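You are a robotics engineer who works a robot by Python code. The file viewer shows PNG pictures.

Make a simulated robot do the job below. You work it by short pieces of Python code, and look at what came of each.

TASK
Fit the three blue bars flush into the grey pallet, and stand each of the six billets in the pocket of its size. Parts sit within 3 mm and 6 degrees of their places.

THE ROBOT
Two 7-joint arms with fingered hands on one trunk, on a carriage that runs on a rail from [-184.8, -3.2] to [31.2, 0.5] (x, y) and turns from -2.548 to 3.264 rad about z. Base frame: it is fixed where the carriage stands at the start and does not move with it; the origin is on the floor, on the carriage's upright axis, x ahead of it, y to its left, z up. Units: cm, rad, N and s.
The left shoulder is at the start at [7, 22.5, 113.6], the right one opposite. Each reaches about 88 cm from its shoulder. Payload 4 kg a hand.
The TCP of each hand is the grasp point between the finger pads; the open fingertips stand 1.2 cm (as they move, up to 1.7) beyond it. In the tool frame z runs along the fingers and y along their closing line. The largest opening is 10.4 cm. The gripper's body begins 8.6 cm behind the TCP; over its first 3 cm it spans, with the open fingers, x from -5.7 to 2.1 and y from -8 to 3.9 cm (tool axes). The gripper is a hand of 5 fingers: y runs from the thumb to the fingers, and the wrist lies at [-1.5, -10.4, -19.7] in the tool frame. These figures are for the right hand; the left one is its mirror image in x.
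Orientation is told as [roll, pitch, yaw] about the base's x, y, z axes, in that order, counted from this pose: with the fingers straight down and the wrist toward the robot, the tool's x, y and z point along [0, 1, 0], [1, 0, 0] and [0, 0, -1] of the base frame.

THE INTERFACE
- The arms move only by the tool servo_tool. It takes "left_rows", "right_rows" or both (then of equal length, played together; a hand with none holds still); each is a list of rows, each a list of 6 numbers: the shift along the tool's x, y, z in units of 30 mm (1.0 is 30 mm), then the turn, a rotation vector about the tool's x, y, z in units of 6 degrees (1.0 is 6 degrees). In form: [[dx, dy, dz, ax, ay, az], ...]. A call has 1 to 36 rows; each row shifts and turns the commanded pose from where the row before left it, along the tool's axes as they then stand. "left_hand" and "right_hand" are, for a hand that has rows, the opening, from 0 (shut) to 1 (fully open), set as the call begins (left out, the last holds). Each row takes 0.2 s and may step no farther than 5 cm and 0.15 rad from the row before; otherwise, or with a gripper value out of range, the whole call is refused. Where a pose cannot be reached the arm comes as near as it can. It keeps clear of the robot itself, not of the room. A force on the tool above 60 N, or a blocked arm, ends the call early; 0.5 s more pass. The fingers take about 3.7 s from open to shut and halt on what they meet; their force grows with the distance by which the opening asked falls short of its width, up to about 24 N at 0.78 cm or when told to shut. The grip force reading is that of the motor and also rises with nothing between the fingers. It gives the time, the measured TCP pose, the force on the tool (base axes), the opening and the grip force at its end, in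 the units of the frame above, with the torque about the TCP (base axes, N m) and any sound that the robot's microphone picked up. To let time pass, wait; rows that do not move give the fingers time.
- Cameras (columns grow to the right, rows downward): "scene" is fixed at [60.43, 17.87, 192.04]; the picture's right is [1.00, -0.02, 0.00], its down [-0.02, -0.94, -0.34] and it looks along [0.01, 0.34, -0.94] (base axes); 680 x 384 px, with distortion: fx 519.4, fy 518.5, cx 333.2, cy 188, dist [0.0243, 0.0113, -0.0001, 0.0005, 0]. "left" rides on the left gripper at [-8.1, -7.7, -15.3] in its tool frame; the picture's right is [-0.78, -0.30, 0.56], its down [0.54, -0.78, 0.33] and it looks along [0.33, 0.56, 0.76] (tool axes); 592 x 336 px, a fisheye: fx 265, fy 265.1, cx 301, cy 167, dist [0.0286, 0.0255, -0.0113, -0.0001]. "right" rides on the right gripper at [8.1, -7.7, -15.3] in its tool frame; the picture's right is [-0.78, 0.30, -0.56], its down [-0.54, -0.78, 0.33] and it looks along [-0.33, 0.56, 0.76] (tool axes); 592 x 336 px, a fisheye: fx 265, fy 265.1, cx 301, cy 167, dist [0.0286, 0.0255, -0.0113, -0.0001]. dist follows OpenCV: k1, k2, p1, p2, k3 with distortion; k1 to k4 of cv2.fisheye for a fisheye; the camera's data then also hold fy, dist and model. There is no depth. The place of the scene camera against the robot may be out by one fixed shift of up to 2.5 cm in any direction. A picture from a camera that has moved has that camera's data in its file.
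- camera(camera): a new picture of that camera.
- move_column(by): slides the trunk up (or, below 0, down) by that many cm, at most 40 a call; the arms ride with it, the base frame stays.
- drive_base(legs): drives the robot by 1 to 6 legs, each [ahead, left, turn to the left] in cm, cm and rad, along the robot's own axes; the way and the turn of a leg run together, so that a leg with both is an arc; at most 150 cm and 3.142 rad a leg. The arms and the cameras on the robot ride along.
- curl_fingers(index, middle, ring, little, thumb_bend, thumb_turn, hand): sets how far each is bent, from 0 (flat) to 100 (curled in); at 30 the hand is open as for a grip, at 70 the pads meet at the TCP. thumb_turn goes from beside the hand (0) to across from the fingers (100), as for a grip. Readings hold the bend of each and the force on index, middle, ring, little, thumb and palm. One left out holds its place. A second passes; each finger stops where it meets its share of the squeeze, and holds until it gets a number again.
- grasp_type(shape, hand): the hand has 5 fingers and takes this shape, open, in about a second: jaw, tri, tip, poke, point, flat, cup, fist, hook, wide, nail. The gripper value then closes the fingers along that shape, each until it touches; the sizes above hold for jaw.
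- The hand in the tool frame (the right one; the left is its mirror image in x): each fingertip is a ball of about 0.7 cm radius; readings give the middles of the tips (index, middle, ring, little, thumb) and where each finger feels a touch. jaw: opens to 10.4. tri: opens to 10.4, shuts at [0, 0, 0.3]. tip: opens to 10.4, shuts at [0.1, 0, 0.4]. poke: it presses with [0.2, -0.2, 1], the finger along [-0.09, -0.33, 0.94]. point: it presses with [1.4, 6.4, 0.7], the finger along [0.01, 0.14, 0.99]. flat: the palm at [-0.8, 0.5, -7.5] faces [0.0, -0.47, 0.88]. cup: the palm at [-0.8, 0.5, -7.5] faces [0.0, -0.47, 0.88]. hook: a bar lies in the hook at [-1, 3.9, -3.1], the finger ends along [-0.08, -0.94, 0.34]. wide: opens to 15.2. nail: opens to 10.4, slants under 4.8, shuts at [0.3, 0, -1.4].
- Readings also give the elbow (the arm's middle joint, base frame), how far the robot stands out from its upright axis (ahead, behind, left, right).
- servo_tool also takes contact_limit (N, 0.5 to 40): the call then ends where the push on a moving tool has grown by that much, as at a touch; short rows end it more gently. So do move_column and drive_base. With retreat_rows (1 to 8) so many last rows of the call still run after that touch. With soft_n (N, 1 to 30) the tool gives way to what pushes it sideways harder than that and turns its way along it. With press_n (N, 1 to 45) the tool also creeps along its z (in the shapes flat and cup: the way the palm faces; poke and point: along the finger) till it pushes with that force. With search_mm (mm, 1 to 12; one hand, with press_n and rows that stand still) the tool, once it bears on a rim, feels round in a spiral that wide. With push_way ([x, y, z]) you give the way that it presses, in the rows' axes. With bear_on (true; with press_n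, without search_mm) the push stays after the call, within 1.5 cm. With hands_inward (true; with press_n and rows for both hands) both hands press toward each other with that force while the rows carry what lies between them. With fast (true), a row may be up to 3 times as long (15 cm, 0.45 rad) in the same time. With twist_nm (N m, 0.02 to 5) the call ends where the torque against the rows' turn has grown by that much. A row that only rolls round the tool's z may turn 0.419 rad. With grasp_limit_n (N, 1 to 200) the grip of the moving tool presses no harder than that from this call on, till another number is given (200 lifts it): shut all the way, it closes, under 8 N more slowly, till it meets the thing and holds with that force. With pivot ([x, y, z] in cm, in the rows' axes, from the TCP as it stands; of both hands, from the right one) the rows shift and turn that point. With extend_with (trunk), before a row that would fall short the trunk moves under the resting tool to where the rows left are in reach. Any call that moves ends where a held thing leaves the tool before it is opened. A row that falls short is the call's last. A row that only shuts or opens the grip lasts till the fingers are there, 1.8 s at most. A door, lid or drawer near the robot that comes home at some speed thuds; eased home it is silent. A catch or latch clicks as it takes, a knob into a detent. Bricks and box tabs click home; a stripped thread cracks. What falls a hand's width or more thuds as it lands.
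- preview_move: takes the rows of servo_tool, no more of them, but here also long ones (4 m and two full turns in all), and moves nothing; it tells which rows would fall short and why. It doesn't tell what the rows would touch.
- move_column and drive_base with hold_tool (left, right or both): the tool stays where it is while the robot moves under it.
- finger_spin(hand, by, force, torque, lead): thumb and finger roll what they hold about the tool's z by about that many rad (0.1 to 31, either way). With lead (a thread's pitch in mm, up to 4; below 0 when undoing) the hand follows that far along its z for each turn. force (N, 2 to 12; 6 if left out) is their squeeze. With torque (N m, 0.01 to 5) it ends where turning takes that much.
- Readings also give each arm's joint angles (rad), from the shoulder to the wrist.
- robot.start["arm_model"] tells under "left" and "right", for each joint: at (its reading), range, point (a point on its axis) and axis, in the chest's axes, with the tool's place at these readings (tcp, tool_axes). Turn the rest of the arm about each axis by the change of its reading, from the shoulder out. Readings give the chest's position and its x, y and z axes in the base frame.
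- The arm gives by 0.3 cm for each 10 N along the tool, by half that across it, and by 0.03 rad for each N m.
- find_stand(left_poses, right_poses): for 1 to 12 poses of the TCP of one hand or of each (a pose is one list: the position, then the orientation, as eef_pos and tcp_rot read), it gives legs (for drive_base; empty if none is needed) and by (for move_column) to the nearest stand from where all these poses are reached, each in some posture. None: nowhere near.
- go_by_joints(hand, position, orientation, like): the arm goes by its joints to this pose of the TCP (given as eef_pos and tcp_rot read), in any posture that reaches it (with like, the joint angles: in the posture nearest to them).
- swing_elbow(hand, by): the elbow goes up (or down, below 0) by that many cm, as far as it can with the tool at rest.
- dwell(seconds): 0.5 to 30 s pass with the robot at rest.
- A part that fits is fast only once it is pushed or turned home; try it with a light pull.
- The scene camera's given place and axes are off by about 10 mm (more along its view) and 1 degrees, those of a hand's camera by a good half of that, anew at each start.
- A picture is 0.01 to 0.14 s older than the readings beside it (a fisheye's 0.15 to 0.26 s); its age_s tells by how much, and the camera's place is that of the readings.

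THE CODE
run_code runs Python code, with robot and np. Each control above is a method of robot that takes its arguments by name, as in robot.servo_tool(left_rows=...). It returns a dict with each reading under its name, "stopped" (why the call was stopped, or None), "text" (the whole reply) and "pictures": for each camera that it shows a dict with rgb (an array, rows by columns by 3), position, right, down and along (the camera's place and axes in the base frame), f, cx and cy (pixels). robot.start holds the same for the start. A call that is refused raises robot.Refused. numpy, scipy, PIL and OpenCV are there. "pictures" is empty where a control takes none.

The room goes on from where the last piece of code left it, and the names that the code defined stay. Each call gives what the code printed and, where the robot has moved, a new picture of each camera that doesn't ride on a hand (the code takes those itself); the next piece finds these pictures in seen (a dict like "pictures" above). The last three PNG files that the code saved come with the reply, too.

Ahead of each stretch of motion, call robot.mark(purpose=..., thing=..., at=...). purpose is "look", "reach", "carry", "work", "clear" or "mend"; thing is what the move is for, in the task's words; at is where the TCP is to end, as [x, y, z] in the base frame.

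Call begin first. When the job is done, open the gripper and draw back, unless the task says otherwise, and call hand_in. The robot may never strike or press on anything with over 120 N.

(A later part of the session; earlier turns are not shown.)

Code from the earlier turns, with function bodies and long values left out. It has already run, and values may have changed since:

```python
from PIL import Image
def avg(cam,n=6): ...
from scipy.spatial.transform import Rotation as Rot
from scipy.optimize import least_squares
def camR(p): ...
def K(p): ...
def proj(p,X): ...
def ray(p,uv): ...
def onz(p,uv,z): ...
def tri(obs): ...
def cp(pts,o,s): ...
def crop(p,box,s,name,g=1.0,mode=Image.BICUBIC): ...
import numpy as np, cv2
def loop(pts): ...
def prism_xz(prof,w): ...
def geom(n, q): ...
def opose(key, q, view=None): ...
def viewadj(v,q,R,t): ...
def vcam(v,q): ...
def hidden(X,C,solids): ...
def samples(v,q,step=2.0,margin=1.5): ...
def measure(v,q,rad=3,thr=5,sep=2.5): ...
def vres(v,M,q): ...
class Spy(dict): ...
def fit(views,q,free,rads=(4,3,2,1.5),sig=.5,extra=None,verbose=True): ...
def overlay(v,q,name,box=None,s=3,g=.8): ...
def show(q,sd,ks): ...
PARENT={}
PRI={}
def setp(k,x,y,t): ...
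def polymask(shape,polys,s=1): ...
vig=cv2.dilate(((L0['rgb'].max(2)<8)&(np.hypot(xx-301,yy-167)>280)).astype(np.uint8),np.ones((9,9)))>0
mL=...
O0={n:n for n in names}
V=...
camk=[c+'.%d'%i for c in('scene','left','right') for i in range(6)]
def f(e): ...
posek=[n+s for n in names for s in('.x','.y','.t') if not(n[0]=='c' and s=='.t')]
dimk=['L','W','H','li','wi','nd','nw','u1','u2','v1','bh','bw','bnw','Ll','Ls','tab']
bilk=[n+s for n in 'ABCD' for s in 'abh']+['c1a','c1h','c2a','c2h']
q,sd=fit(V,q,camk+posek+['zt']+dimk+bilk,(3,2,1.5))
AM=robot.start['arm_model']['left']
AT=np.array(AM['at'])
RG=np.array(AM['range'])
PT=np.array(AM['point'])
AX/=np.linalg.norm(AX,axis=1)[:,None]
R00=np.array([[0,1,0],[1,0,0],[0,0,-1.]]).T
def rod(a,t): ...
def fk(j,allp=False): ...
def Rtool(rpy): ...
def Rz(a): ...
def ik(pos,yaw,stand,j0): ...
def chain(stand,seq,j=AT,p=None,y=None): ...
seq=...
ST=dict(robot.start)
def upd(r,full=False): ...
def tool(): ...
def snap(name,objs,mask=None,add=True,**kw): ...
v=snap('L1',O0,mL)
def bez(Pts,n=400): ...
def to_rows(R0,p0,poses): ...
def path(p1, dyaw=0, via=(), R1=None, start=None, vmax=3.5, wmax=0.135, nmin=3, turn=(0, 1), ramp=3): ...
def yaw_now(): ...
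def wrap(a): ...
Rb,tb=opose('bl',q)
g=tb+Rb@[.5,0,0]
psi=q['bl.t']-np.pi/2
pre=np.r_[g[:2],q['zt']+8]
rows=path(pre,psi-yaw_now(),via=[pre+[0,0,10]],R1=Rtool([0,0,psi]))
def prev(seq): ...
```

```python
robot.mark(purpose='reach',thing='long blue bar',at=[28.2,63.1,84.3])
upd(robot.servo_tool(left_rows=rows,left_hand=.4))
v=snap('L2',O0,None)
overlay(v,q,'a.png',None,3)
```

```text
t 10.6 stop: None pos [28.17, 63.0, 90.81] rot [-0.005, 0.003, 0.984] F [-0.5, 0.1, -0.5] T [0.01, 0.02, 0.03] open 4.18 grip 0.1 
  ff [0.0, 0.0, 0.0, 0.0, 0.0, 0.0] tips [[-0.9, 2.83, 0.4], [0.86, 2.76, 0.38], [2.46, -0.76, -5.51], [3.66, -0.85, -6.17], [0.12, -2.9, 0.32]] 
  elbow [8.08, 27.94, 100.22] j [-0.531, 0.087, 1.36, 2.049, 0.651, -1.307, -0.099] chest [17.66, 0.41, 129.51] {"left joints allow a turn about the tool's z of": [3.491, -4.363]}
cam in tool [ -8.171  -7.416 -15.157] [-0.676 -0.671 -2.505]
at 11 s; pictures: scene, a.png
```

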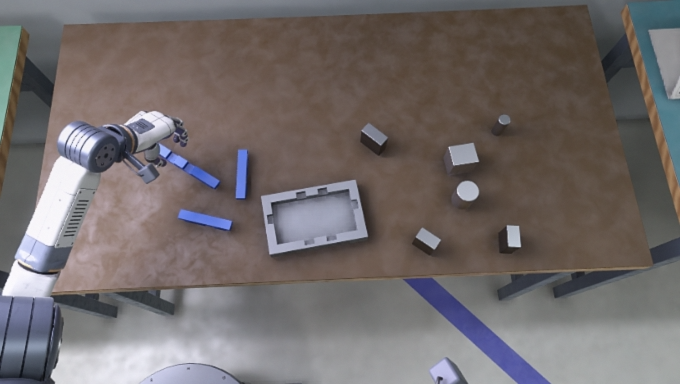

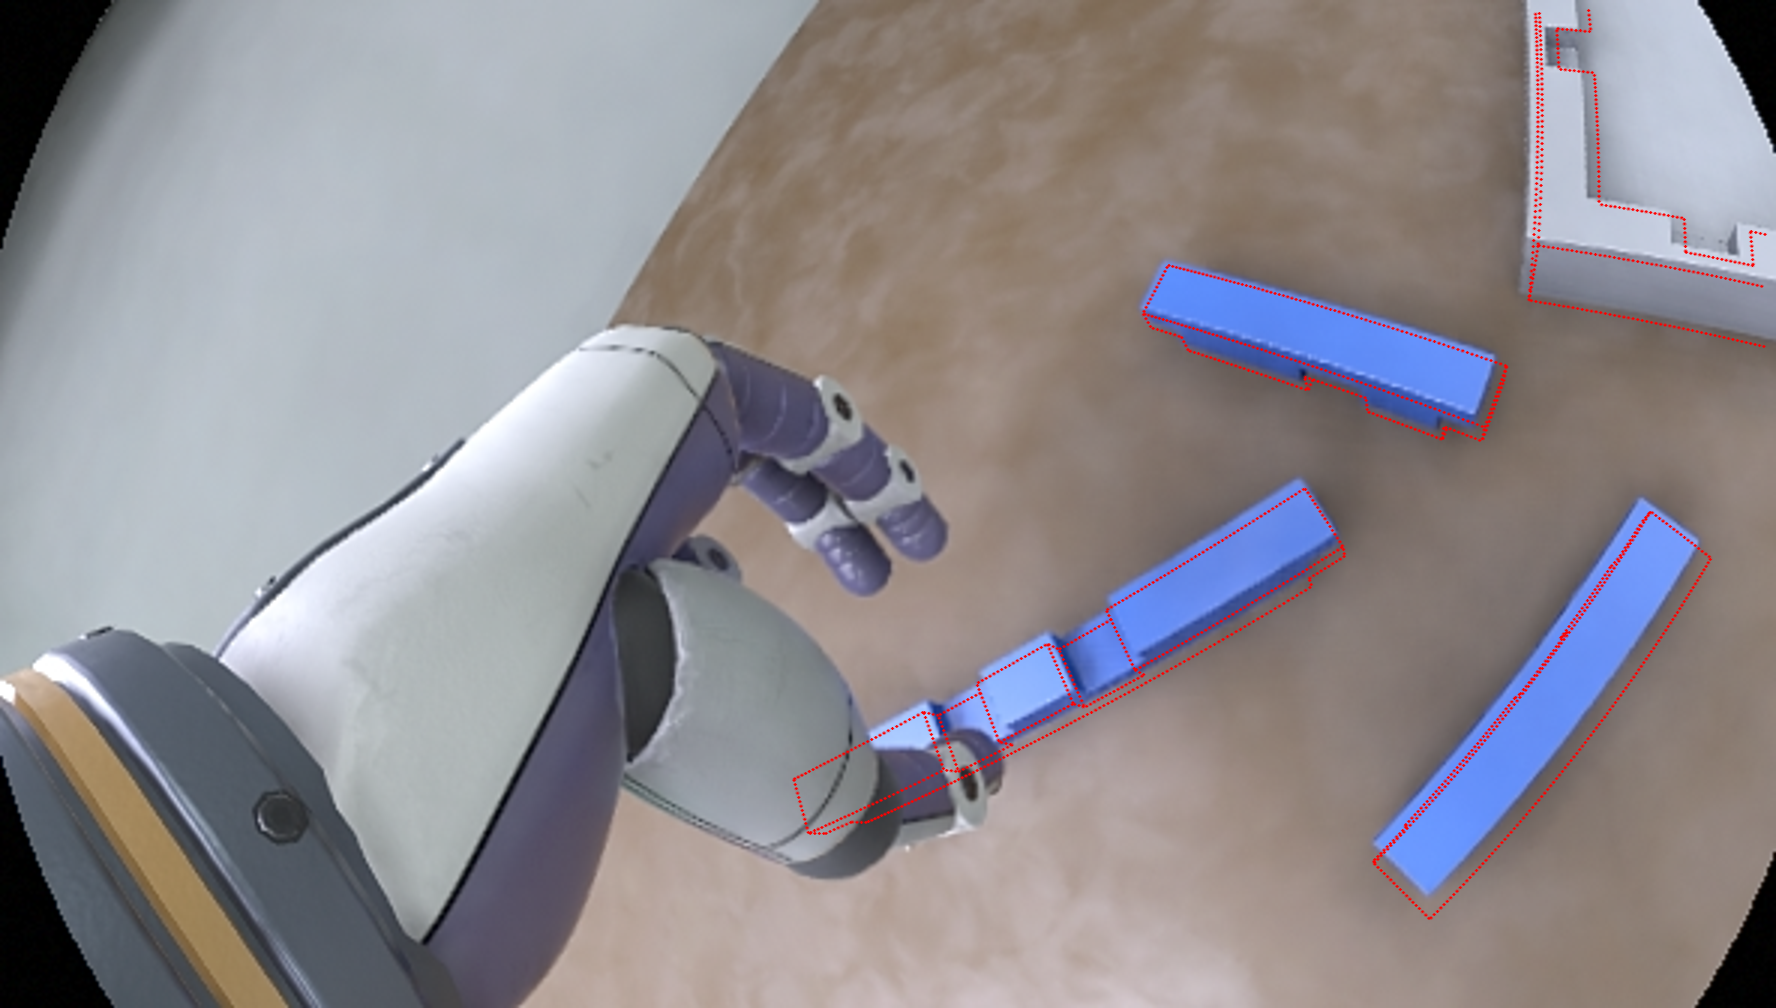

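```python
V[1].update(tool={'left':(Rtool(robot.start['left_tcp_rot']),np.array(robot.start['left_eef_pos']))},piv=np.array(robot.start['left_eef_pos']),st=dict(robot.start))
LV=[v for v in V if v['cam']=='left']
TTC=np.mean([(v['pic']['position']-v['tool']['left'][1])@v['tool']['left'][0] for v in LV],0)
RTC=Rot.from_matrix([v['tool']['left'][0].T@camR(v['pic']) for v in LV]).mean().as_matrix();print(TTC,RTC.T)
def norm_view(v):
    p=v['pic'];R,t=v['tool']['left'];R2=camR(p)@RTC.T;t2=p['position']-R2@TTC
    R=Rot.from_matrix([R,R2]).mean().as_matrix();t=(t+t2)/2
    v['tool']={'left':(R,t)};v['piv']=t;p['position']=t+R@TTC;p['right'],p['down'],p['along']=(R@RTC).T
    for i in range(6): q[v['name']+'.%d'%i]=0.;PRI[v['name']+'.%d'%i]=(0,.09 if i<3 else .003)
for v in LV: norm_view(v)
def vtool(v,q): return viewadj(v,q,*v['tool']['left'])
def tipuv(v,q):
    R,t=vtool(v,q);return proj(vcam(v,q),np.array(v['st']['left_fingertips'])@R.T+t)
def handmask(v):
    m=polymask((336,592),[[(0,670),(200,625),(600,315),(730,325),(850,370),(870,430),(760,520),(750,580),(850,650),(905,780),(905,860),(850,890),(770,880),(625,800),(530,1008),(0,1008)]],3).astype(np.uint8)
    u=np.round(tipuv(v,q)).astype(int)
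    cv2.line(m,(277,140),tuple(map(int,u[0])),1,27);cv2.line(m,(250,158),tuple(map(int,u[1])),1,27);cv2.line(m,(272,262),tuple(map(int,u[4]+[-3,6])),1,42)
    return (m>0)|vig
VN=lambda n:[v for v in V if v['name']==n][0]
for n in('L1','L2'):
    v=VN(n);u=tipuv(v,q);print(u);box=(240,110,370,320);im=np.array(crop(v['pic'],box,6,None))
    for c in u[[0,1,4]]:
        c=(c+.5-box[:2])*6;cv2.circle(im,(int(c[0]),int(c[1])),54,(255,0,0),1)
    Image.fromarray(im).save(n+'.png')
```

```text
[ -8.117  -7.411 -15.273] [[-0.777 -0.295  0.556]
 [ 0.533 -0.778  0.333]
 [ 0.334  0.555  0.762]]
[[295.226 151.982]
 [278.408 162.662]
 [231.496 234.131]
 [210.365 241.273]
 [337.711 301.745]]
[[306.588 182.07 ]
 [288.726 194.28 ]
 [224.987 232.555]
 [203.685 240.31 ]
 [320.35  258.547]]
at 11 s; pictures: L1.png, L2.png
```

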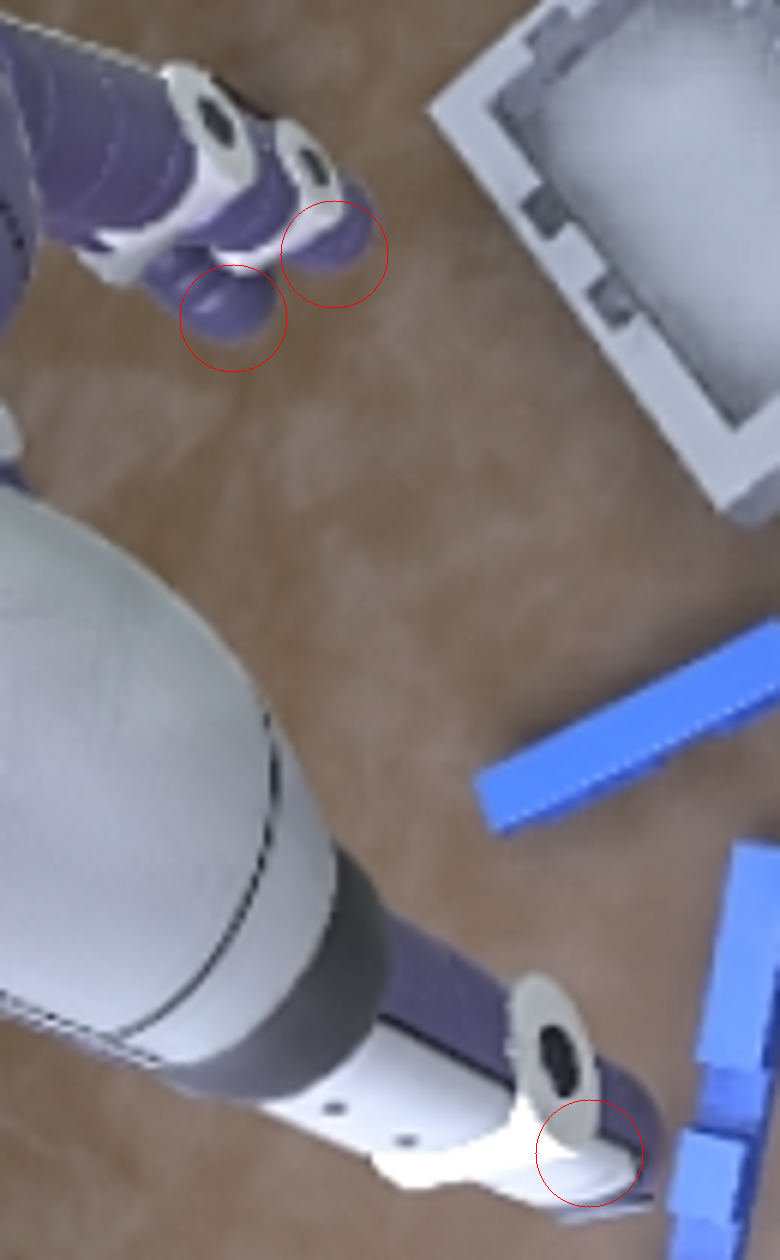

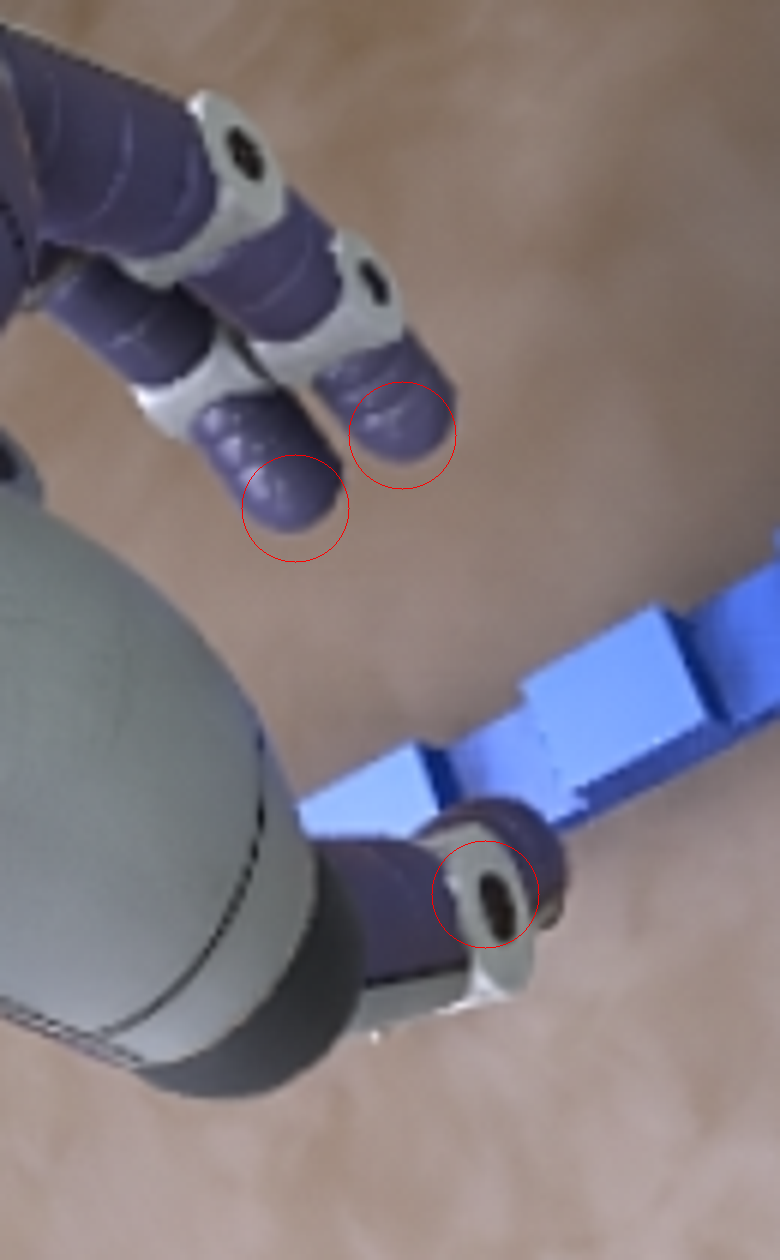

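```python
TIPOBS={'L1':cp([(323,222),(228,295),(590,1128)],(240,110),6),'L2':cp([(402,413),(291,481),(500,866)],(240,110),6)}
EX=[]
def extra(q):
    r=[((tipuv(VN(n),q)[[0,1,4]]-u)/np.array([[1.],[1.],[2.]])).ravel() for n,u in TIPOBS.items()]
    return np.concatenate(r+[np.atleast_1d(f(q)) for f in EX])
VN('L2')['mask']=handmask(VN('L2'))
def allfree():
    return [k for k in q if not(k[0]=='c' and k.endswith('.t'))]
q,sd=fit(V,q,camk+posek+['zt'],(8,6,4),extra=extra)
q,sd=fit(V,q,allfree(),(4,3,2,1.5),extra=extra)
for ks in(camk,posek,['zt']+dimk,bilk,[k for k in q if k[:2] in('L0','L1','L2')]): show(q,sd,ks)
v=VN('L2');overlay(v,q,'a.png',(250,0,592,336),4)
def intool(key,v,pt=(0,0,0)):
    Ro,to=opose(key,q,v);R,t=vtool(v,q);return R.T@(to+Ro@np.array(pt,float)-t),R.T@Ro
print(intool('bl',v,(.5,0,q['bh'])))
```

```text
[('S0', 719, 0.16), ('L0', 696, 0.32), ('R0', 214, 0.11), ('L1', 701, 0.29), ('L2', 707, 0.28)]
[('S0', 711, 0.13), ('L0', 693, 0.15), ('R0', 214, 0.1), ('L1', 701, 0.15), ('L2', 701, 0.13)]
scene.0=0.812(0.340)  scene.1=0.281(0.378)  scene.2=1.435(0.346)  scene.3=-0.001(0.003)  scene.4=-0.002(0.003)  scene.5=0.006(0.004)  left.0=-0.629(0.060)  left.1=0.343(0.068)  left.2=0.392(0.136)  left.3=0.000(0.003)  left.4=0.017(0.003)  left.5=-0.001(0.004)  right.0=-0.016(0.255)  right.1=0.874(0.242)  right.2=0.459(0.213)  right.3=-0.006(0.003)  right.4=-0.006(0.004)  right.5=-0.007(0.004)
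pal.x=57.561(0.140)  pal.y=49.722(0.141)  pal.t=0.153(0.004)  bl.x=28.575(0.080)  bl.y=63.291(0.112)  bl.t=2.547(0.004)  s1.x=41.810(0.091)  s1.y=60.383(0.116)  s1.t=-1.593(0.004)  s2.x=34.277(0.085)  s2.y=50.021(0.090)  s2.t=-0.265(0.004)  A.x=71.294(0.186)  A.y=67.138(0.221)  A.t=-0.745(0.015)  B.x=90.099(0.255)  B.y=61.741(0.276)  B.t=0.145(0.010)  C.x=80.806(0.231)  C.y=43.397(0.225)  C.t=-0.641(0.010)  D.x=98.102(0.303)  D.y=43.353(0.294)  D.t=1.497(0.013)  c1.x=99.951(0.297)  c1.y=69.679(0.328)  c2.x=90.030(0.259)  c2.y=53.355(0.267)
zt=81.937(0.197)  L=20.773(0.082)  W=13.030(0.050)  H=2.915(0.018)  li=17.119(0.070)  wi=9.424(0.038)  nd=1.215(0.012)  nw=2.109(0.021)  u1=-1.840(0.020)  u2=2.851(0.022)  v1=1.004(0.016)  bh=1.905(0.021)  bw=2.022(0.010)  bnw=2.088(0.020)  Ll=19.211(0.091)  Ls=11.519(0.047)  tab=1.195(0.045)
Aa=5.526(0.071)  Ab=2.560(0.051)  Ah=5.742(0.123)  Ba=5.581(0.051)  Bb=4.473(0.042)  Bh=5.787(0.054)  Ca=4.467(0.037)  Cb=2.504(0.029)  Ch=5.882(0.040)  Da=4.462(0.042)  Db=2.546(0.041)  Dh=5.819(0.057)  c1a=2.515(0.043)  c1h=5.791(0.060)  c2a=4.520(0.040)  c2h=5.815(0.054)
L0.0=0.077(0.060)  L0.1=0.012(0.064)  L0.2=-0.026(0.065)  L0.3=-0.001(0.002)  L0.4=0.001(0.002)  L0.5=0.002(0.002)  L1.0=-0.022(0.060)  L1.1=-0.025(0.064)  L1.2=0.011(0.065)  L1.3=-0.003(0.002)  L1.4=0.001(0.002)  L1.5=0.004(0.002)  L2.0=-0.046(0.077)  L2.1=0.027(0.071)  L2.2=0.040(0.078)  L2.3=0.003(0.002)  L2.4=0.001(0.002)  L2.5=-0.006(0.002)
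(array([0.292, 0.467, 6.963]), array([[ 1.   ,  0.001, -0.001],
       [ 0.001, -1.   , -0.001],
       [-0.001,  0.001, -1.   ]]))
at 11 s; pictures: a.png
```

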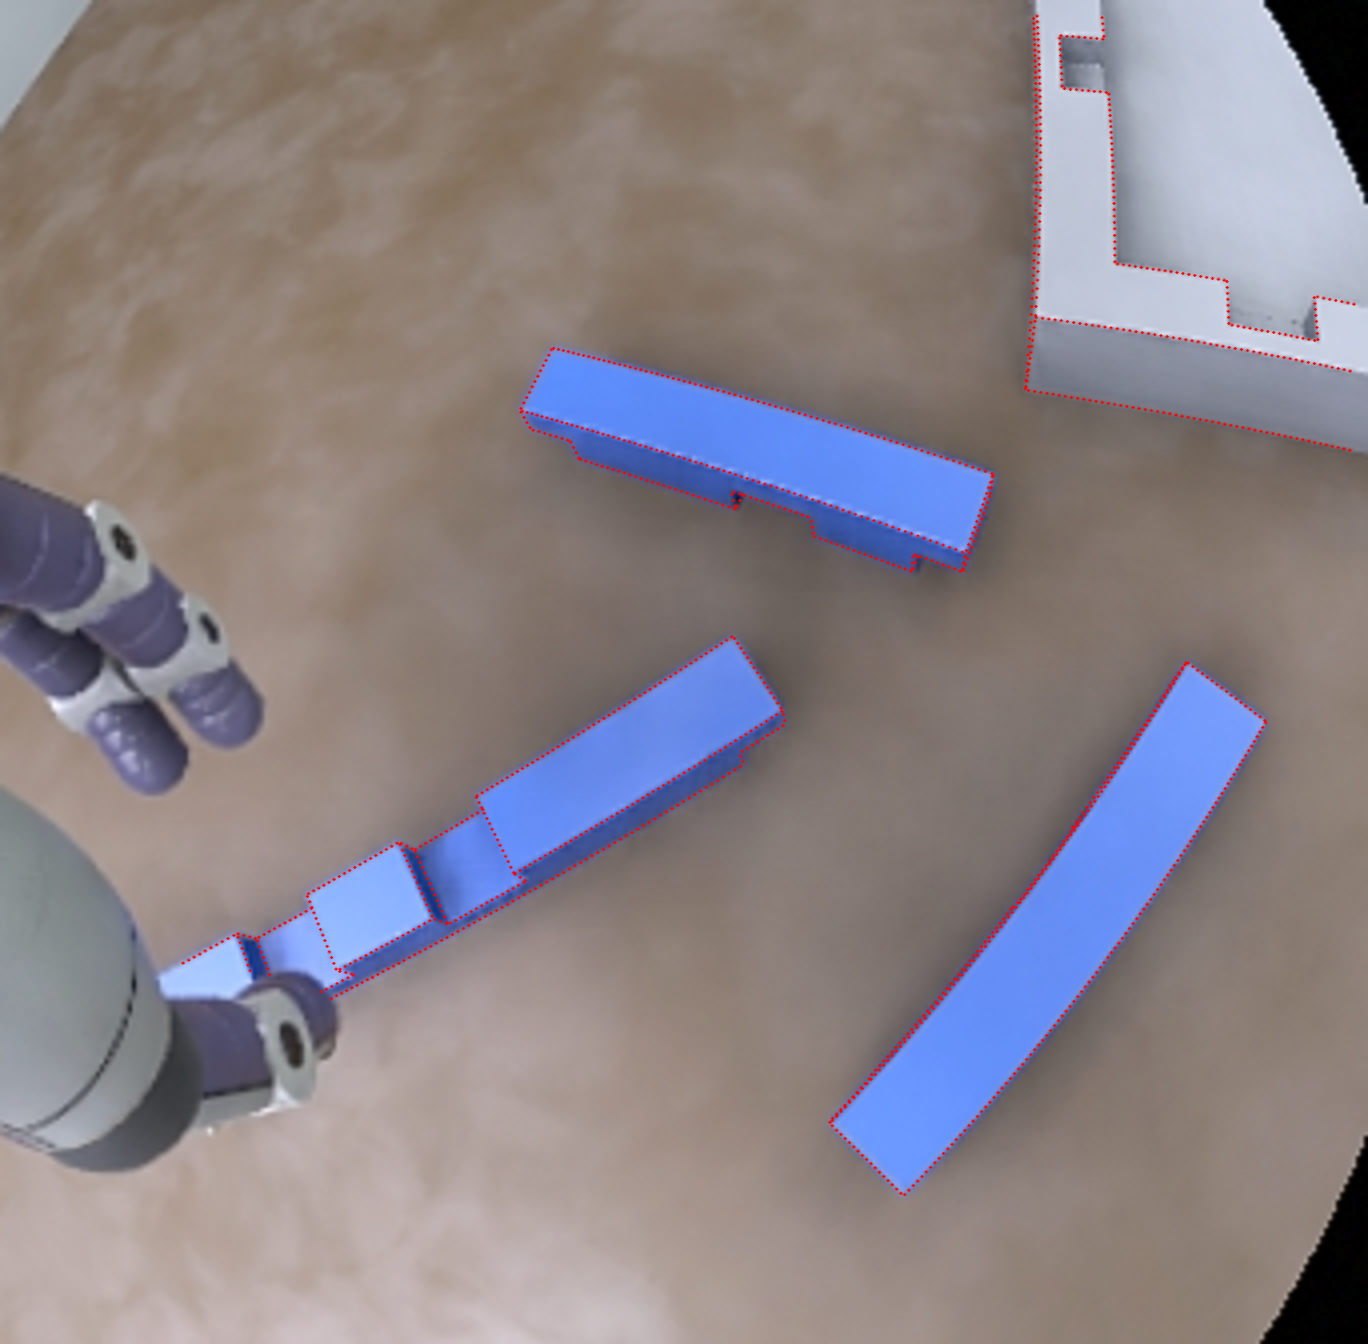

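```python
def wpt(key,pt,v=None):
    R,t=opose(key,q,v);return t+R@np.array(pt,float)
g=wpt('bl',(.5,0,q['bh']-.35));psi=q['bl.t']-np.pi/2
rows=path(g,0,via=[g+[0,0,4]],R1=Rtool([0,0,psi]),start=vtool(v,q),vmax=2)
robot.mark(purpose='reach',thing='long blue bar',at=[float(x) for x in g])
upd(robot.servo_tool(left_rows=rows,contact_limit=8))
def look(name,objs,newkeys=(),rads=(5,3,2,1.5),full=True,box=(200,0,592,336),**kw):
    global q,sd
    v=snap(name,objs,**kw);norm_view(v);v['mask']=handmask(v)
    q,sd=fit([v],q,[name+'.%d'%i for i in range(6)]+list(newkeys),rads)
    if full: q,sd=fit(V,q,allfree(),(2,1.5),extra=extra,verbose=False)
    show(q,sd,[name+'.%d'%i for i in range(6)]+list(newkeys)+['zt','L']+['left.%d'%i for i in range(6)])
    overlay(v,q,'a.png',box,3);return v
v=look('L3',O0)
print(intool('bl',v,(.5,0,q['bh'])))
```

```text
t 14.0 stop: None pos [27.95, 63.51, 83.43] rot [-0.003, 0.003, 0.984] F [0.1, -0.1, -0.4] T [0.02, 0.01, -0.02] open 4.18 grip 0.0 
  ff [0.1, 0.1, 0.0, 0.0, 0.0, 0.0] tips [[-0.9, 2.83, 0.4], [0.86, 2.76, 0.38], [2.46, -0.76, -5.51], [3.66, -0.85, -6.17], [0.12, -2.9, 0.32]] 
  elbow [9.39, 26.11, 99.39] j [-0.49, 0.04, 1.29, 1.873, 0.611, -1.108, -0.197] chest [17.67, 0.42, 129.51] {"left joints allow a turn about the tool's z of": [3.316, -4.189]}
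cam in tool [ -8.149  -7.483 -15.273] [-0.673 -0.673 -2.505]
[('L3', 774, 0.21)]
L3.0=0.012(0.059)  L3.1=0.083(0.056)  L3.2=-0.075(0.067)  L3.3=0.000(0.002)  L3.4=0.002(0.002)  L3.5=0.003(0.002)  zt=82.019(0.156)  L=20.685(0.066)  left.0=-0.624(0.055)  left.1=0.279(0.062)  left.2=0.443(0.127)  left.3=-0.003(0.003)  left.4=0.017(0.002)  left.5=-0.001(0.003)
(array([-0.167,  0.048, -0.597]), array([[ 1.   ,  0.009, -0.001],
       [ 0.009, -1.   , -0.003],
       [-0.001,  0.003, -1.   ]]))
at 14 s; pictures: scene, a.png
```

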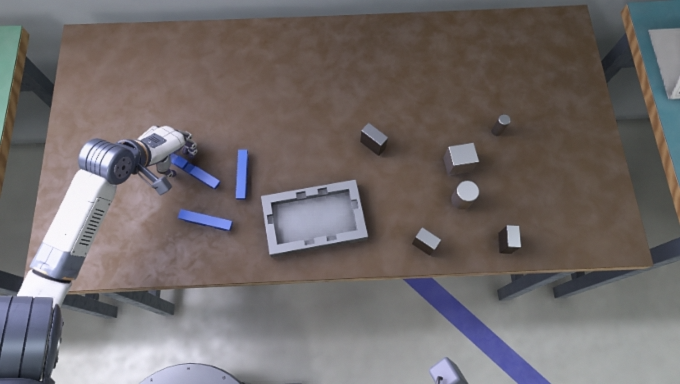

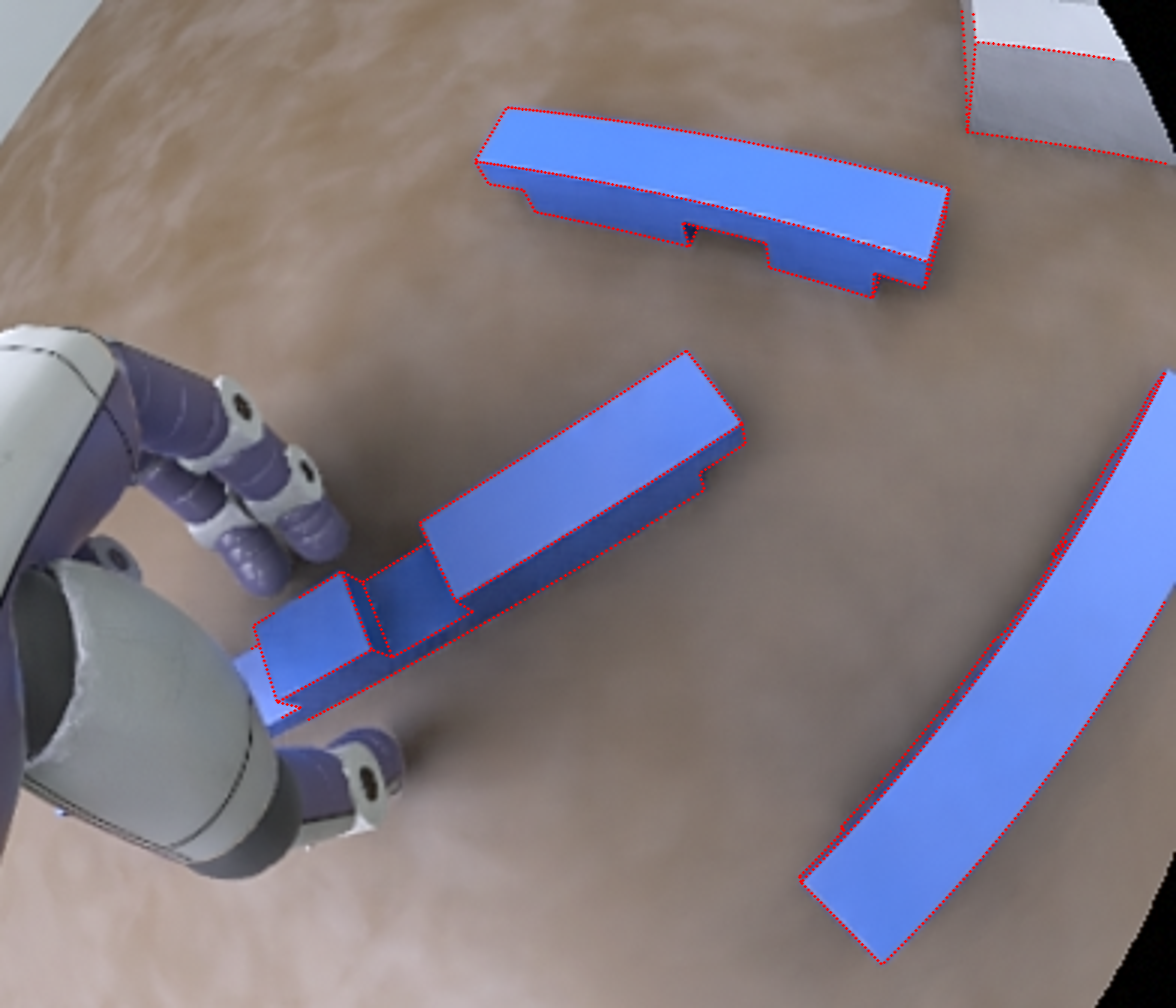

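```python
Z6=[0.]*6
upd(robot.servo_tool(left_rows=[Z6],left_hand=0,grasp_limit_n=14),True)
def hold(key,src,v):
    Ro,to=opose(src,q,v);R,t=vtool(v,q);R=R@np.diag([1,-1,-1.]);e=Rot.from_matrix(R.T@Ro).as_euler('xyz');x=R.T@(to-t)
    PARENT[key]='left';ks=[key+s for s in('.x','.y','.z','.r','.p','.t')]
    for k,a in zip(ks,[*x,*e]): q[k]=float(a)
    return ks
ks=hold('blH','bl',v)
v=look('L4',{**O0,'bl':'blH'},ks)
```

```text
t 15.9 stop: None pos [27.95, 63.52, 83.44] rot [-0.005, 0.003, 0.984] F [1.0, 0.1, -0.3] T [-0.03, -0.01, 0.03] open 1.43 grip 13.6 
  ff [7.2, 6.0, 0.0, 0.0, 13.1, 0.0] tips [[-0.97, 1.29, 0.36], [0.86, 1.3, 0.43], [2.4, -0.7, -6.09], [3.54, -0.72, -6.74], [0.06, -1.61, 0.33]] 
  elbow [9.39, 26.11, 99.39] j [-0.49, 0.04, 1.29, 1.873, 0.611, -1.108, -0.197] chest [17.66, 0.42, 129.51] {'left_mean force': [0.08, 0.16, 0.07], 'left_touch': [[-0.86, 0.88, 0.41], [0.85, 0.88, 0.41], None, None, [-0.09, -1.21, 0.27]], 'right_mean force': [-0.09, 0.18, -0.2], "left joints allow a turn about the tool's z of": [3.316, -4.189]}
time_s: 15.9
left_eef_pos: [27.95, 63.52, 83.44]
left_tcp_rot: [-0.005, 0.003, 0.984]
left_contact_force: [1.0, 0.1, -0.3]
left_mean force: [0.08, 0.16, 0.07]
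left_ft_torque: [-0.03, -0.01, 0.03]
left_opening: 1.43
left_grasp_force: 13.6
left_shape: tri
left_bend: [65.0, 65.0, 99.0, 100.0, 63.0, 100.0]
left_finger forces: [7.2, 6.0, 0.0, 0.0, 13.1, 0.0]
left_fingertips: [[-0.97, 1.29, 0.36], [0.86, 1.3, 0.43], [2.4, -0.7, -6.09], [3.54, -0.72, -6.74], [0.06, -1.61, 0.33]]
left_touch: [[-0.86, 0.88, 0.41], [0.85, 0.88, 0.41], -, -, [-0.09, -1.21, 0.27]]
left_joint angles: [-0.49, 0.04, 1.29, 1.873, 0.611, -1.108, -0.197]
left_elbow: [9.39, 26.11, 99.39]
right_eef_pos: [79.58, 9.25, 123.44]
right_tcp_rot: [0.001, 0.001, 0.001]
right_contact_force: [0.1, 0.1, -0.1]
right_mean force: [-0.09, 0.18, -0.2]
right_ft_torque: [-0.01, 0.05, -0.01]
right_opening: 10.38
right_grasp_force: 0.0
right_shape: jaw
right_bend: [30.0, 30.0, 30.0, 30.0, 30.0, 97.0]
right_finger forces: [0.1, 0.0, 0.0, 0.0, 0.0, 0.0]
right_fingertips: [[0.57, 5.86, 0.3], [-1.19, 5.89, 0.38], [-2.84, 5.84, 0.02], [-4.31, 5.66, -1.87], [0.01, -5.92, 0.15]]
right_joint angles: [1.841, 0.047, -1.534, 1.285, -1.936, 1.484, -1.895]
right_elbow: [57.57, -21.68, 138.48]
left joints allow a turn about the tool's z of: [3.316, -4.189]
trunk travel left (down, up): [-79.1, 14.9]
robot x, y, heading: [17.58, -0.11, 0.002]
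stands out: [69.4, 224.7, 68.6, 28.6]
chest position: [17.66, 0.42, 129.51]
chest axes: [[1.0, 0.0, 0.0], [0.0, 1.0, 0.0], [0.0, 0.0, 1.0]]
cam in tool [ -8.18   -7.483 -15.247] [-0.675 -0.673 -2.505]
[('L4', 715, 0.12)]
L4.0=0.009(0.050)  L4.1=0.048(0.047)  L4.2=-0.089(0.055)  L4.3=-0.000(0.002)  L4.4=0.004(0.002)  L4.5=0.002(0.001)  blH.x=-0.656(0.057)  blH.y=0.156(0.070)  blH.z=-1.227(0.119)  blH.r=0.002(0.004)  blH.p=-0.002(0.004)  blH.t=0.009(0.004)  zt=82.096(0.142)  L=20.638(0.060)  left.0=-0.612(0.052)  left.1=0.250(0.059)  left.2=0.456(0.122)  left.3=-0.004(0.003)  left.4=0.016(0.002)  left.5=-0.001(0.003)
at 16 s; pictures: scene, a.png
```

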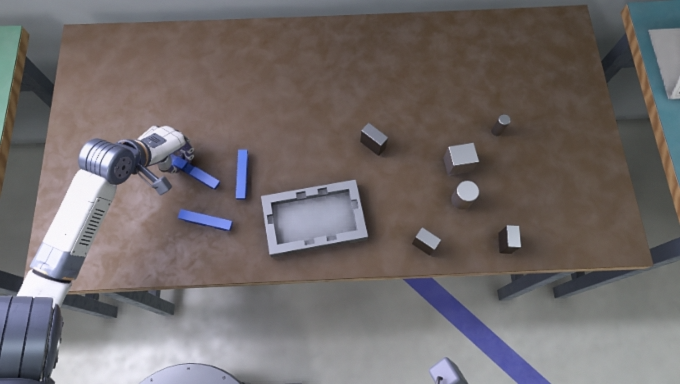

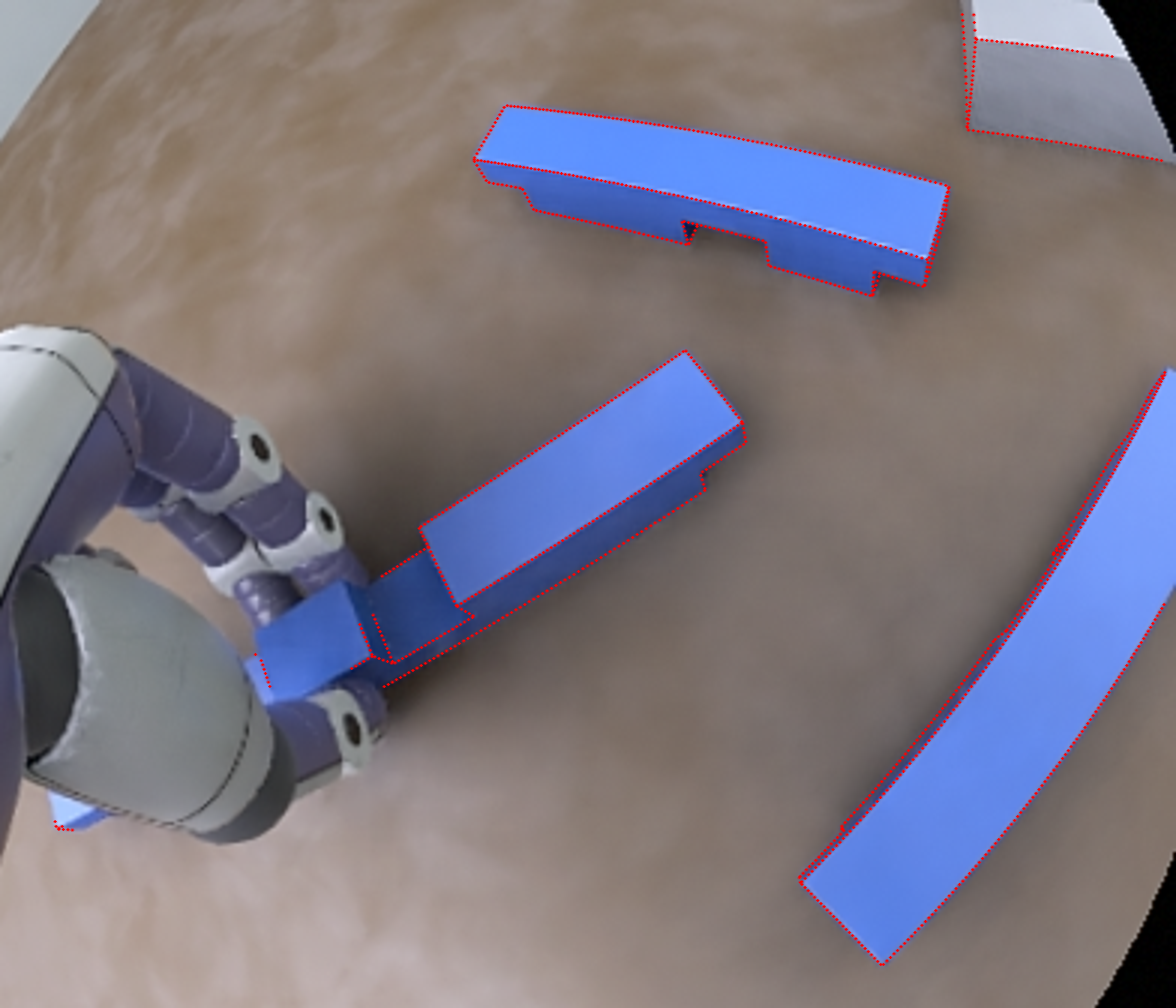

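```python
def tool_for(hkey,uvt,up=0,palkey='pal'):
    Rp,tp=opose(palkey,q);Ro=Rp@Rz(uvt[2]);to=tp+Rp@[uvt[0],uvt[1],q['H']-q['bh']+up]
    F=np.diag([1,-1,-1.]);Rh=F@Rot.from_euler('xyz',[q[hkey+'.r'],q[hkey+'.p'],q[hkey+'.t']]).as_matrix();th=F@[q[hkey+'.x'],q[hkey+'.y'],q[hkey+'.z']]
    R=Ro@Rh.T;return R,to-R@th
def rpy(R): return Rot.from_matrix(R@R00.T).as_euler('xyz')
fl=lambda a:[round(float(x),2) for x in a]
R1,p1=tool_for('blH',(0,q['v1'],0),2.9);R0_,p0=vtool(v,q)
dy=wrap(rpy(R1)[2]-rpy(R0_)[2]);print(p1,rpy(R1),dy)
rows=path(p1,dy,via=[p0+[0,0,13],p1+[0,0,7]],R1=R1,start=(R0_,p0),turn=(.09,.95));print(len(rows))
pv=robot.preview_move(left_rows=rows)['text'];print(pv)
if pv.startswith('every'):
    robot.mark(purpose='carry',thing='long blue bar',at=fl(p1-[0,0,2.9]))
    upd(robot.servo_tool(left_rows=rows))
    ks=hold('blH2','blH',v)
    v=look('L5',{**O0,'bl':'blH2'},ks,rads=(7,5,3,2,1.5),box=(130,0,592,336))
```

```text
[57.916 50.668 87.204] [-0.002 -0.002 -1.425] -2.4098815776003653
22
every row is in reach
left fingertips at the last pose, as now bent (base frame): [[57.3, 49.1, 86.8], [59.1, 49.4, 86.8], [60.4, 51.6, 93.3], [61.5, 51.7, 93.9], [57.8, 52.2, 86.9]]
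t 20.9 stop: None pos [57.93, 50.41, 87.05] rot [-0.003, 0.002, -1.433] F [0.5, 0.2, -1.6] T [0.0, 0.0, 0.03] open 1.4 grip 14.0 
  ff [7.2, 6.4, 0.0, 0.1, 13.7, 0.0] tips [[-0.97, 1.29, 0.36], [0.86, 1.3, 0.43], [2.57, -0.47, -6.66], [3.71, -0.53, -7.07], [-0.12, -1.56, 0.29]] 
  elbow [28.34, 48.82, 108.1] j [0.077, 0.871, 0.162, 1.265, 1.468, -1.688, -1.73] chest [17.85, 0.29, 129.61] {'left_touch': [[-0.85, 0.92, 0.34], [0.95, 0.87, 0.39], None, None, [-0.13, -1.03, 0.27]], "left joints allow a turn about the tool's z of": [1.571, -5.76]}
cam in tool [ -7.919  -7.766 -15.451] [-0.676 -0.67  -2.507]
[('L5', 1125, 0.17)]
L5.0=0.007(0.067)  L5.1=-0.074(0.080)  L5.2=-0.147(0.045)  L5.3=-0.006(0.002)  L5.4=0.001(0.002)  L5.5=0.001(0.001)  blH2.x=-0.637(0.044)  blH2.y=0.095(0.050)  blH2.z=-1.375(0.094)  blH2.r=0.018(0.004)  blH2.p=-0.032(0.004)  blH2.t=0.004(0.003)  zt=82.056(0.111)  L=20.600(0.050)  left.0=-0.593(0.045)  left.1=0.243(0.048)  left.2=0.593(0.086)  left.3=-0.005(0.002)  left.4=0.015(0.002)  left.5=-0.004(0.002)
at 21 s; pictures: scene, a.png
```

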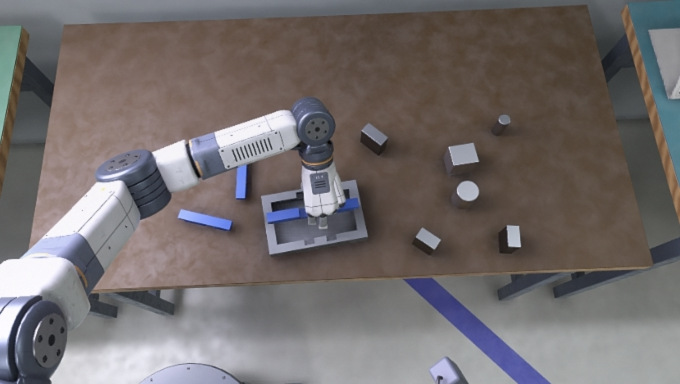

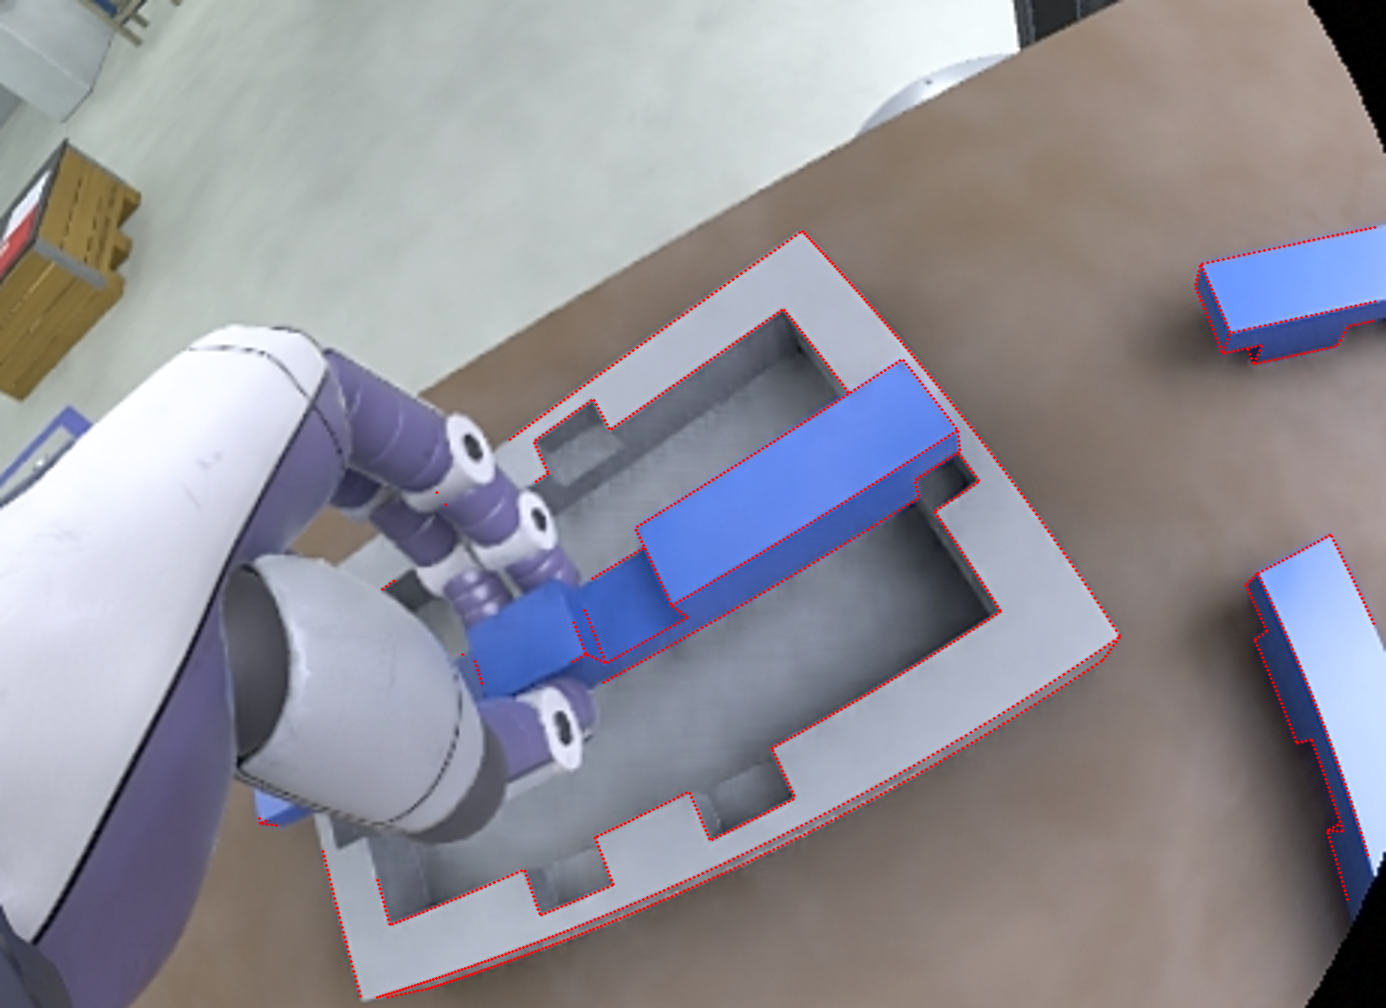

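```python
TN=np.array([-8.1,-7.7,-15.3])
for w in V:
    if w['cam']=='left':
        R,t=w['tool']['left'];t=t+R@(TTC-TN)/2;w['tool']={'left':(R,t)};w['piv']=t;w['pic']['position']=t+R@TN
TTC=TN
def scenemask(v,lv):
    p=vcam(v,q);R,t=vtool(lv,q);st=lv['st'];m=np.zeros((384,680),np.uint8)
    def seg(a,b,r):
        u=proj(p,[a,b]);k=r*p['f']/((np.add(a,b)/2-p['position'])@p['along'])
        cv2.line(m,tuple(int(round(x)) for x in u[0]),tuple(int(round(x)) for x in u[1]),1,int(2*k*1.08+2))
    T=lambda *x:t+R@np.array(x,float)
    wr=T(1.5,-10.4,-19.7);el=np.array(st['left_elbow']);sh=np.array(st['chest position'])+np.array(st['chest axes']).T@[7,22.5,0]
    seg(sh,el,7);seg(el,wr,5);seg(wr,T(1.5,-4,-11),3.5);seg(T(-8.1,-7.7,-15.3),T(0,-8,-16),2.6)
    for x in(-.8,1,3.6): seg(T(x,-3,-11),T(x,2.2,-6.5),1.8)
    tp=np.array(st['left_fingertips'])
    for i in(0,1): seg(T(tp[i,0],2.8,-6.5),T(tp[i,0],tp[i,1]*.6+2.1,-3),1.1);seg(T(tp[i,0],tp[i,1]*.6+2.1,-3),T(*tp[i]),.95)
    seg(T(0,-3,-10),T(0,tp[4,1]*.5-2.3,-5),2);seg(T(0,tp[4,1]*.5-2.3,-5),T(*tp[4]),1.05)
    return m>0
_opose=opose
def opose(key,q,view=None):
    if view is not None and 'lv' in view and PARENT.get(key)=='left': view=view['lv']
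    return _opose(key,q,view)
def slook(name,lv,keys=(),box=(240,160,390,275)):
    global q,sd
    s=dict(name=name,cam='scene',pic=avg('scene',4),objs=dict(lv['objs']),lv=lv);s['mask']=scenemask(s,lv);V.append(s)
    q,sd=fit(V,q,allfree(),(2.5,2,1.5),extra=extra);show(q,sd,keys)
    overlay(s,q,'b.png',box,8);return s
def inpal(key,v):
    Ro,to=opose(key,q,v);Rp,tp=opose(v['objs']['pal'],q,v)
    return Rp.T@(to-tp)-[0,0,q['H']-q['bh']],Rot.from_matrix(Rp.T@Ro).as_euler('xyz')
q,sd=fit(V,q,allfree(),(5,3,2),extra=extra)
print(inpal('blH2',v))
s=slook('S5',v,ks)
print(inpal('blH2',v),q['v1'])
for k_ in(camk,posek,['zt']+dimk,[k for k in q if k[0]=='L' and k[1:2].isdigit()]): show(q,sd,k_)
```

```text
[('S0', 692, 0.13), ('L0', 692, 0.17), ('R0', 214, 0.12), ('L1', 692, 0.16), ('L2', 700, 0.13), ('L3', 775, 0.14), ('L4', 714, 0.12), ('L5', 1096, 0.14)]
(array([0.051, 0.603, 2.546]), array([ 0.016, -0.022, -0.019]))
[('S0', 709, 0.13), ('L0', 699, 0.17), ('R0', 216, 0.11), ('L1', 698, 0.16), ('L2', 700, 0.12), ('L3', 779, 0.14), ('L4', 715, 0.11), ('L5', 1135, 0.13), ('S5', 622, 0.13)]
blH2.x=-0.671(0.044)  blH2.y=0.185(0.049)  blH2.z=-1.257(0.092)  blH2.r=0.018(0.004)  blH2.p=-0.032(0.003)  blH2.t=0.002(0.003)
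(array([0.051, 0.625, 2.597]), array([ 0.015, -0.028, -0.016])) 1.0098116954681673
scene.0=0.897(0.245)  scene.1=0.508(0.276)  scene.2=2.159(0.235)  scene.3=0.002(0.002)  scene.4=-0.004(0.002)  scene.5=0.004(0.003)  left.0=-0.667(0.045)  left.1=0.057(0.048)  left.2=0.643(0.086)  left.3=-0.004(0.002)  left.4=0.015(0.002)  left.5=-0.003(0.002)  right.0=-0.230(0.220)  right.1=0.650(0.204)  right.2=0.441(0.167)  right.3=-0.005(0.003)  right.4=-0.009(0.004)  right.5=-0.011(0.004)
pal.x=57.436(0.070)  pal.y=49.862(0.071)  pal.t=0.157(0.003)  bl.x=28.631(0.053)  bl.y=63.269(0.066)  bl.t=2.549(0.003)  s1.x=41.768(0.052)  s1.y=60.386(0.053)  s1.t=-1.589(0.003)  s2.x=34.325(0.046)  s2.y=50.097(0.050)  s2.t=-0.263(0.003)  A.x=71.012(0.109)  A.y=67.220(0.117)  A.t=-0.743(0.010)  B.x=89.673(0.146)  B.y=61.879(0.155)  B.t=0.144(0.008)  C.x=80.521(0.120)  C.y=43.646(0.131)  C.t=-0.641(0.009)  D.x=97.644(0.163)  D.y=43.643(0.177)  D.t=1.495(0.010)  c1.x=99.438(0.178)  c1.y=69.815(0.186)  c2.x=89.632(0.143)  c2.y=53.560(0.154)
zt=82.155(0.111)  L=20.587(0.049)  W=12.952(0.030)  H=2.918(0.010)  li=16.992(0.042)  wi=9.365(0.023)  nd=1.203(0.006)  nw=2.096(0.011)  u1=-1.831(0.010)  u2=2.823(0.011)  v1=1.010(0.008)  bh=1.935(0.008)  bw=1.991(0.005)  bnw=2.089(0.009)  Ll=19.069(0.049)  Ls=11.417(0.028)  tab=1.121(0.013)
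L0.0=0.039(0.053)  L0.1=0.060(0.056)  L0.2=-0.020(0.062)  L0.3=-0.002(0.002)  L0.4=0.001(0.001)  L0.5=0.001(0.001)  L1.0=-0.057(0.053)  L1.1=0.026(0.057)  L1.2=0.023(0.062)  L1.3=-0.003(0.002)  L1.4=0.002(0.001)  L1.5=0.003(0.001)  L2.0=-0.058(0.049)  L2.1=-0.061(0.047)  L2.2=0.179(0.041)  L2.3=0.001(0.002)  L2.4=0.001(0.002)  L2.5=-0.008(0.001)  L3.0=0.014(0.049)  L3.1=0.033(0.047)  L3.2=0.025(0.046)  L3.3=-0.000(0.001)  L3.4=0.001(0.001)  L3.5=0.002(0.001)  L4.0=0.019(0.049)  L4.1=0.016(0.047)  L4.2=-0.041(0.048)  L4.3=-0.001(0.002)  L4.4=0.004(0.002)  L4.5=0.002(0.001)  L5.0=0.051(0.067)  L5.1=-0.064(0.080)  L5.2=-0.140(0.044)  L5.3=-0.006(0.002)  L5.4=0.001(0.002)  L5.5=0.001(0.001)
at 21 s; pictures: b.png
```

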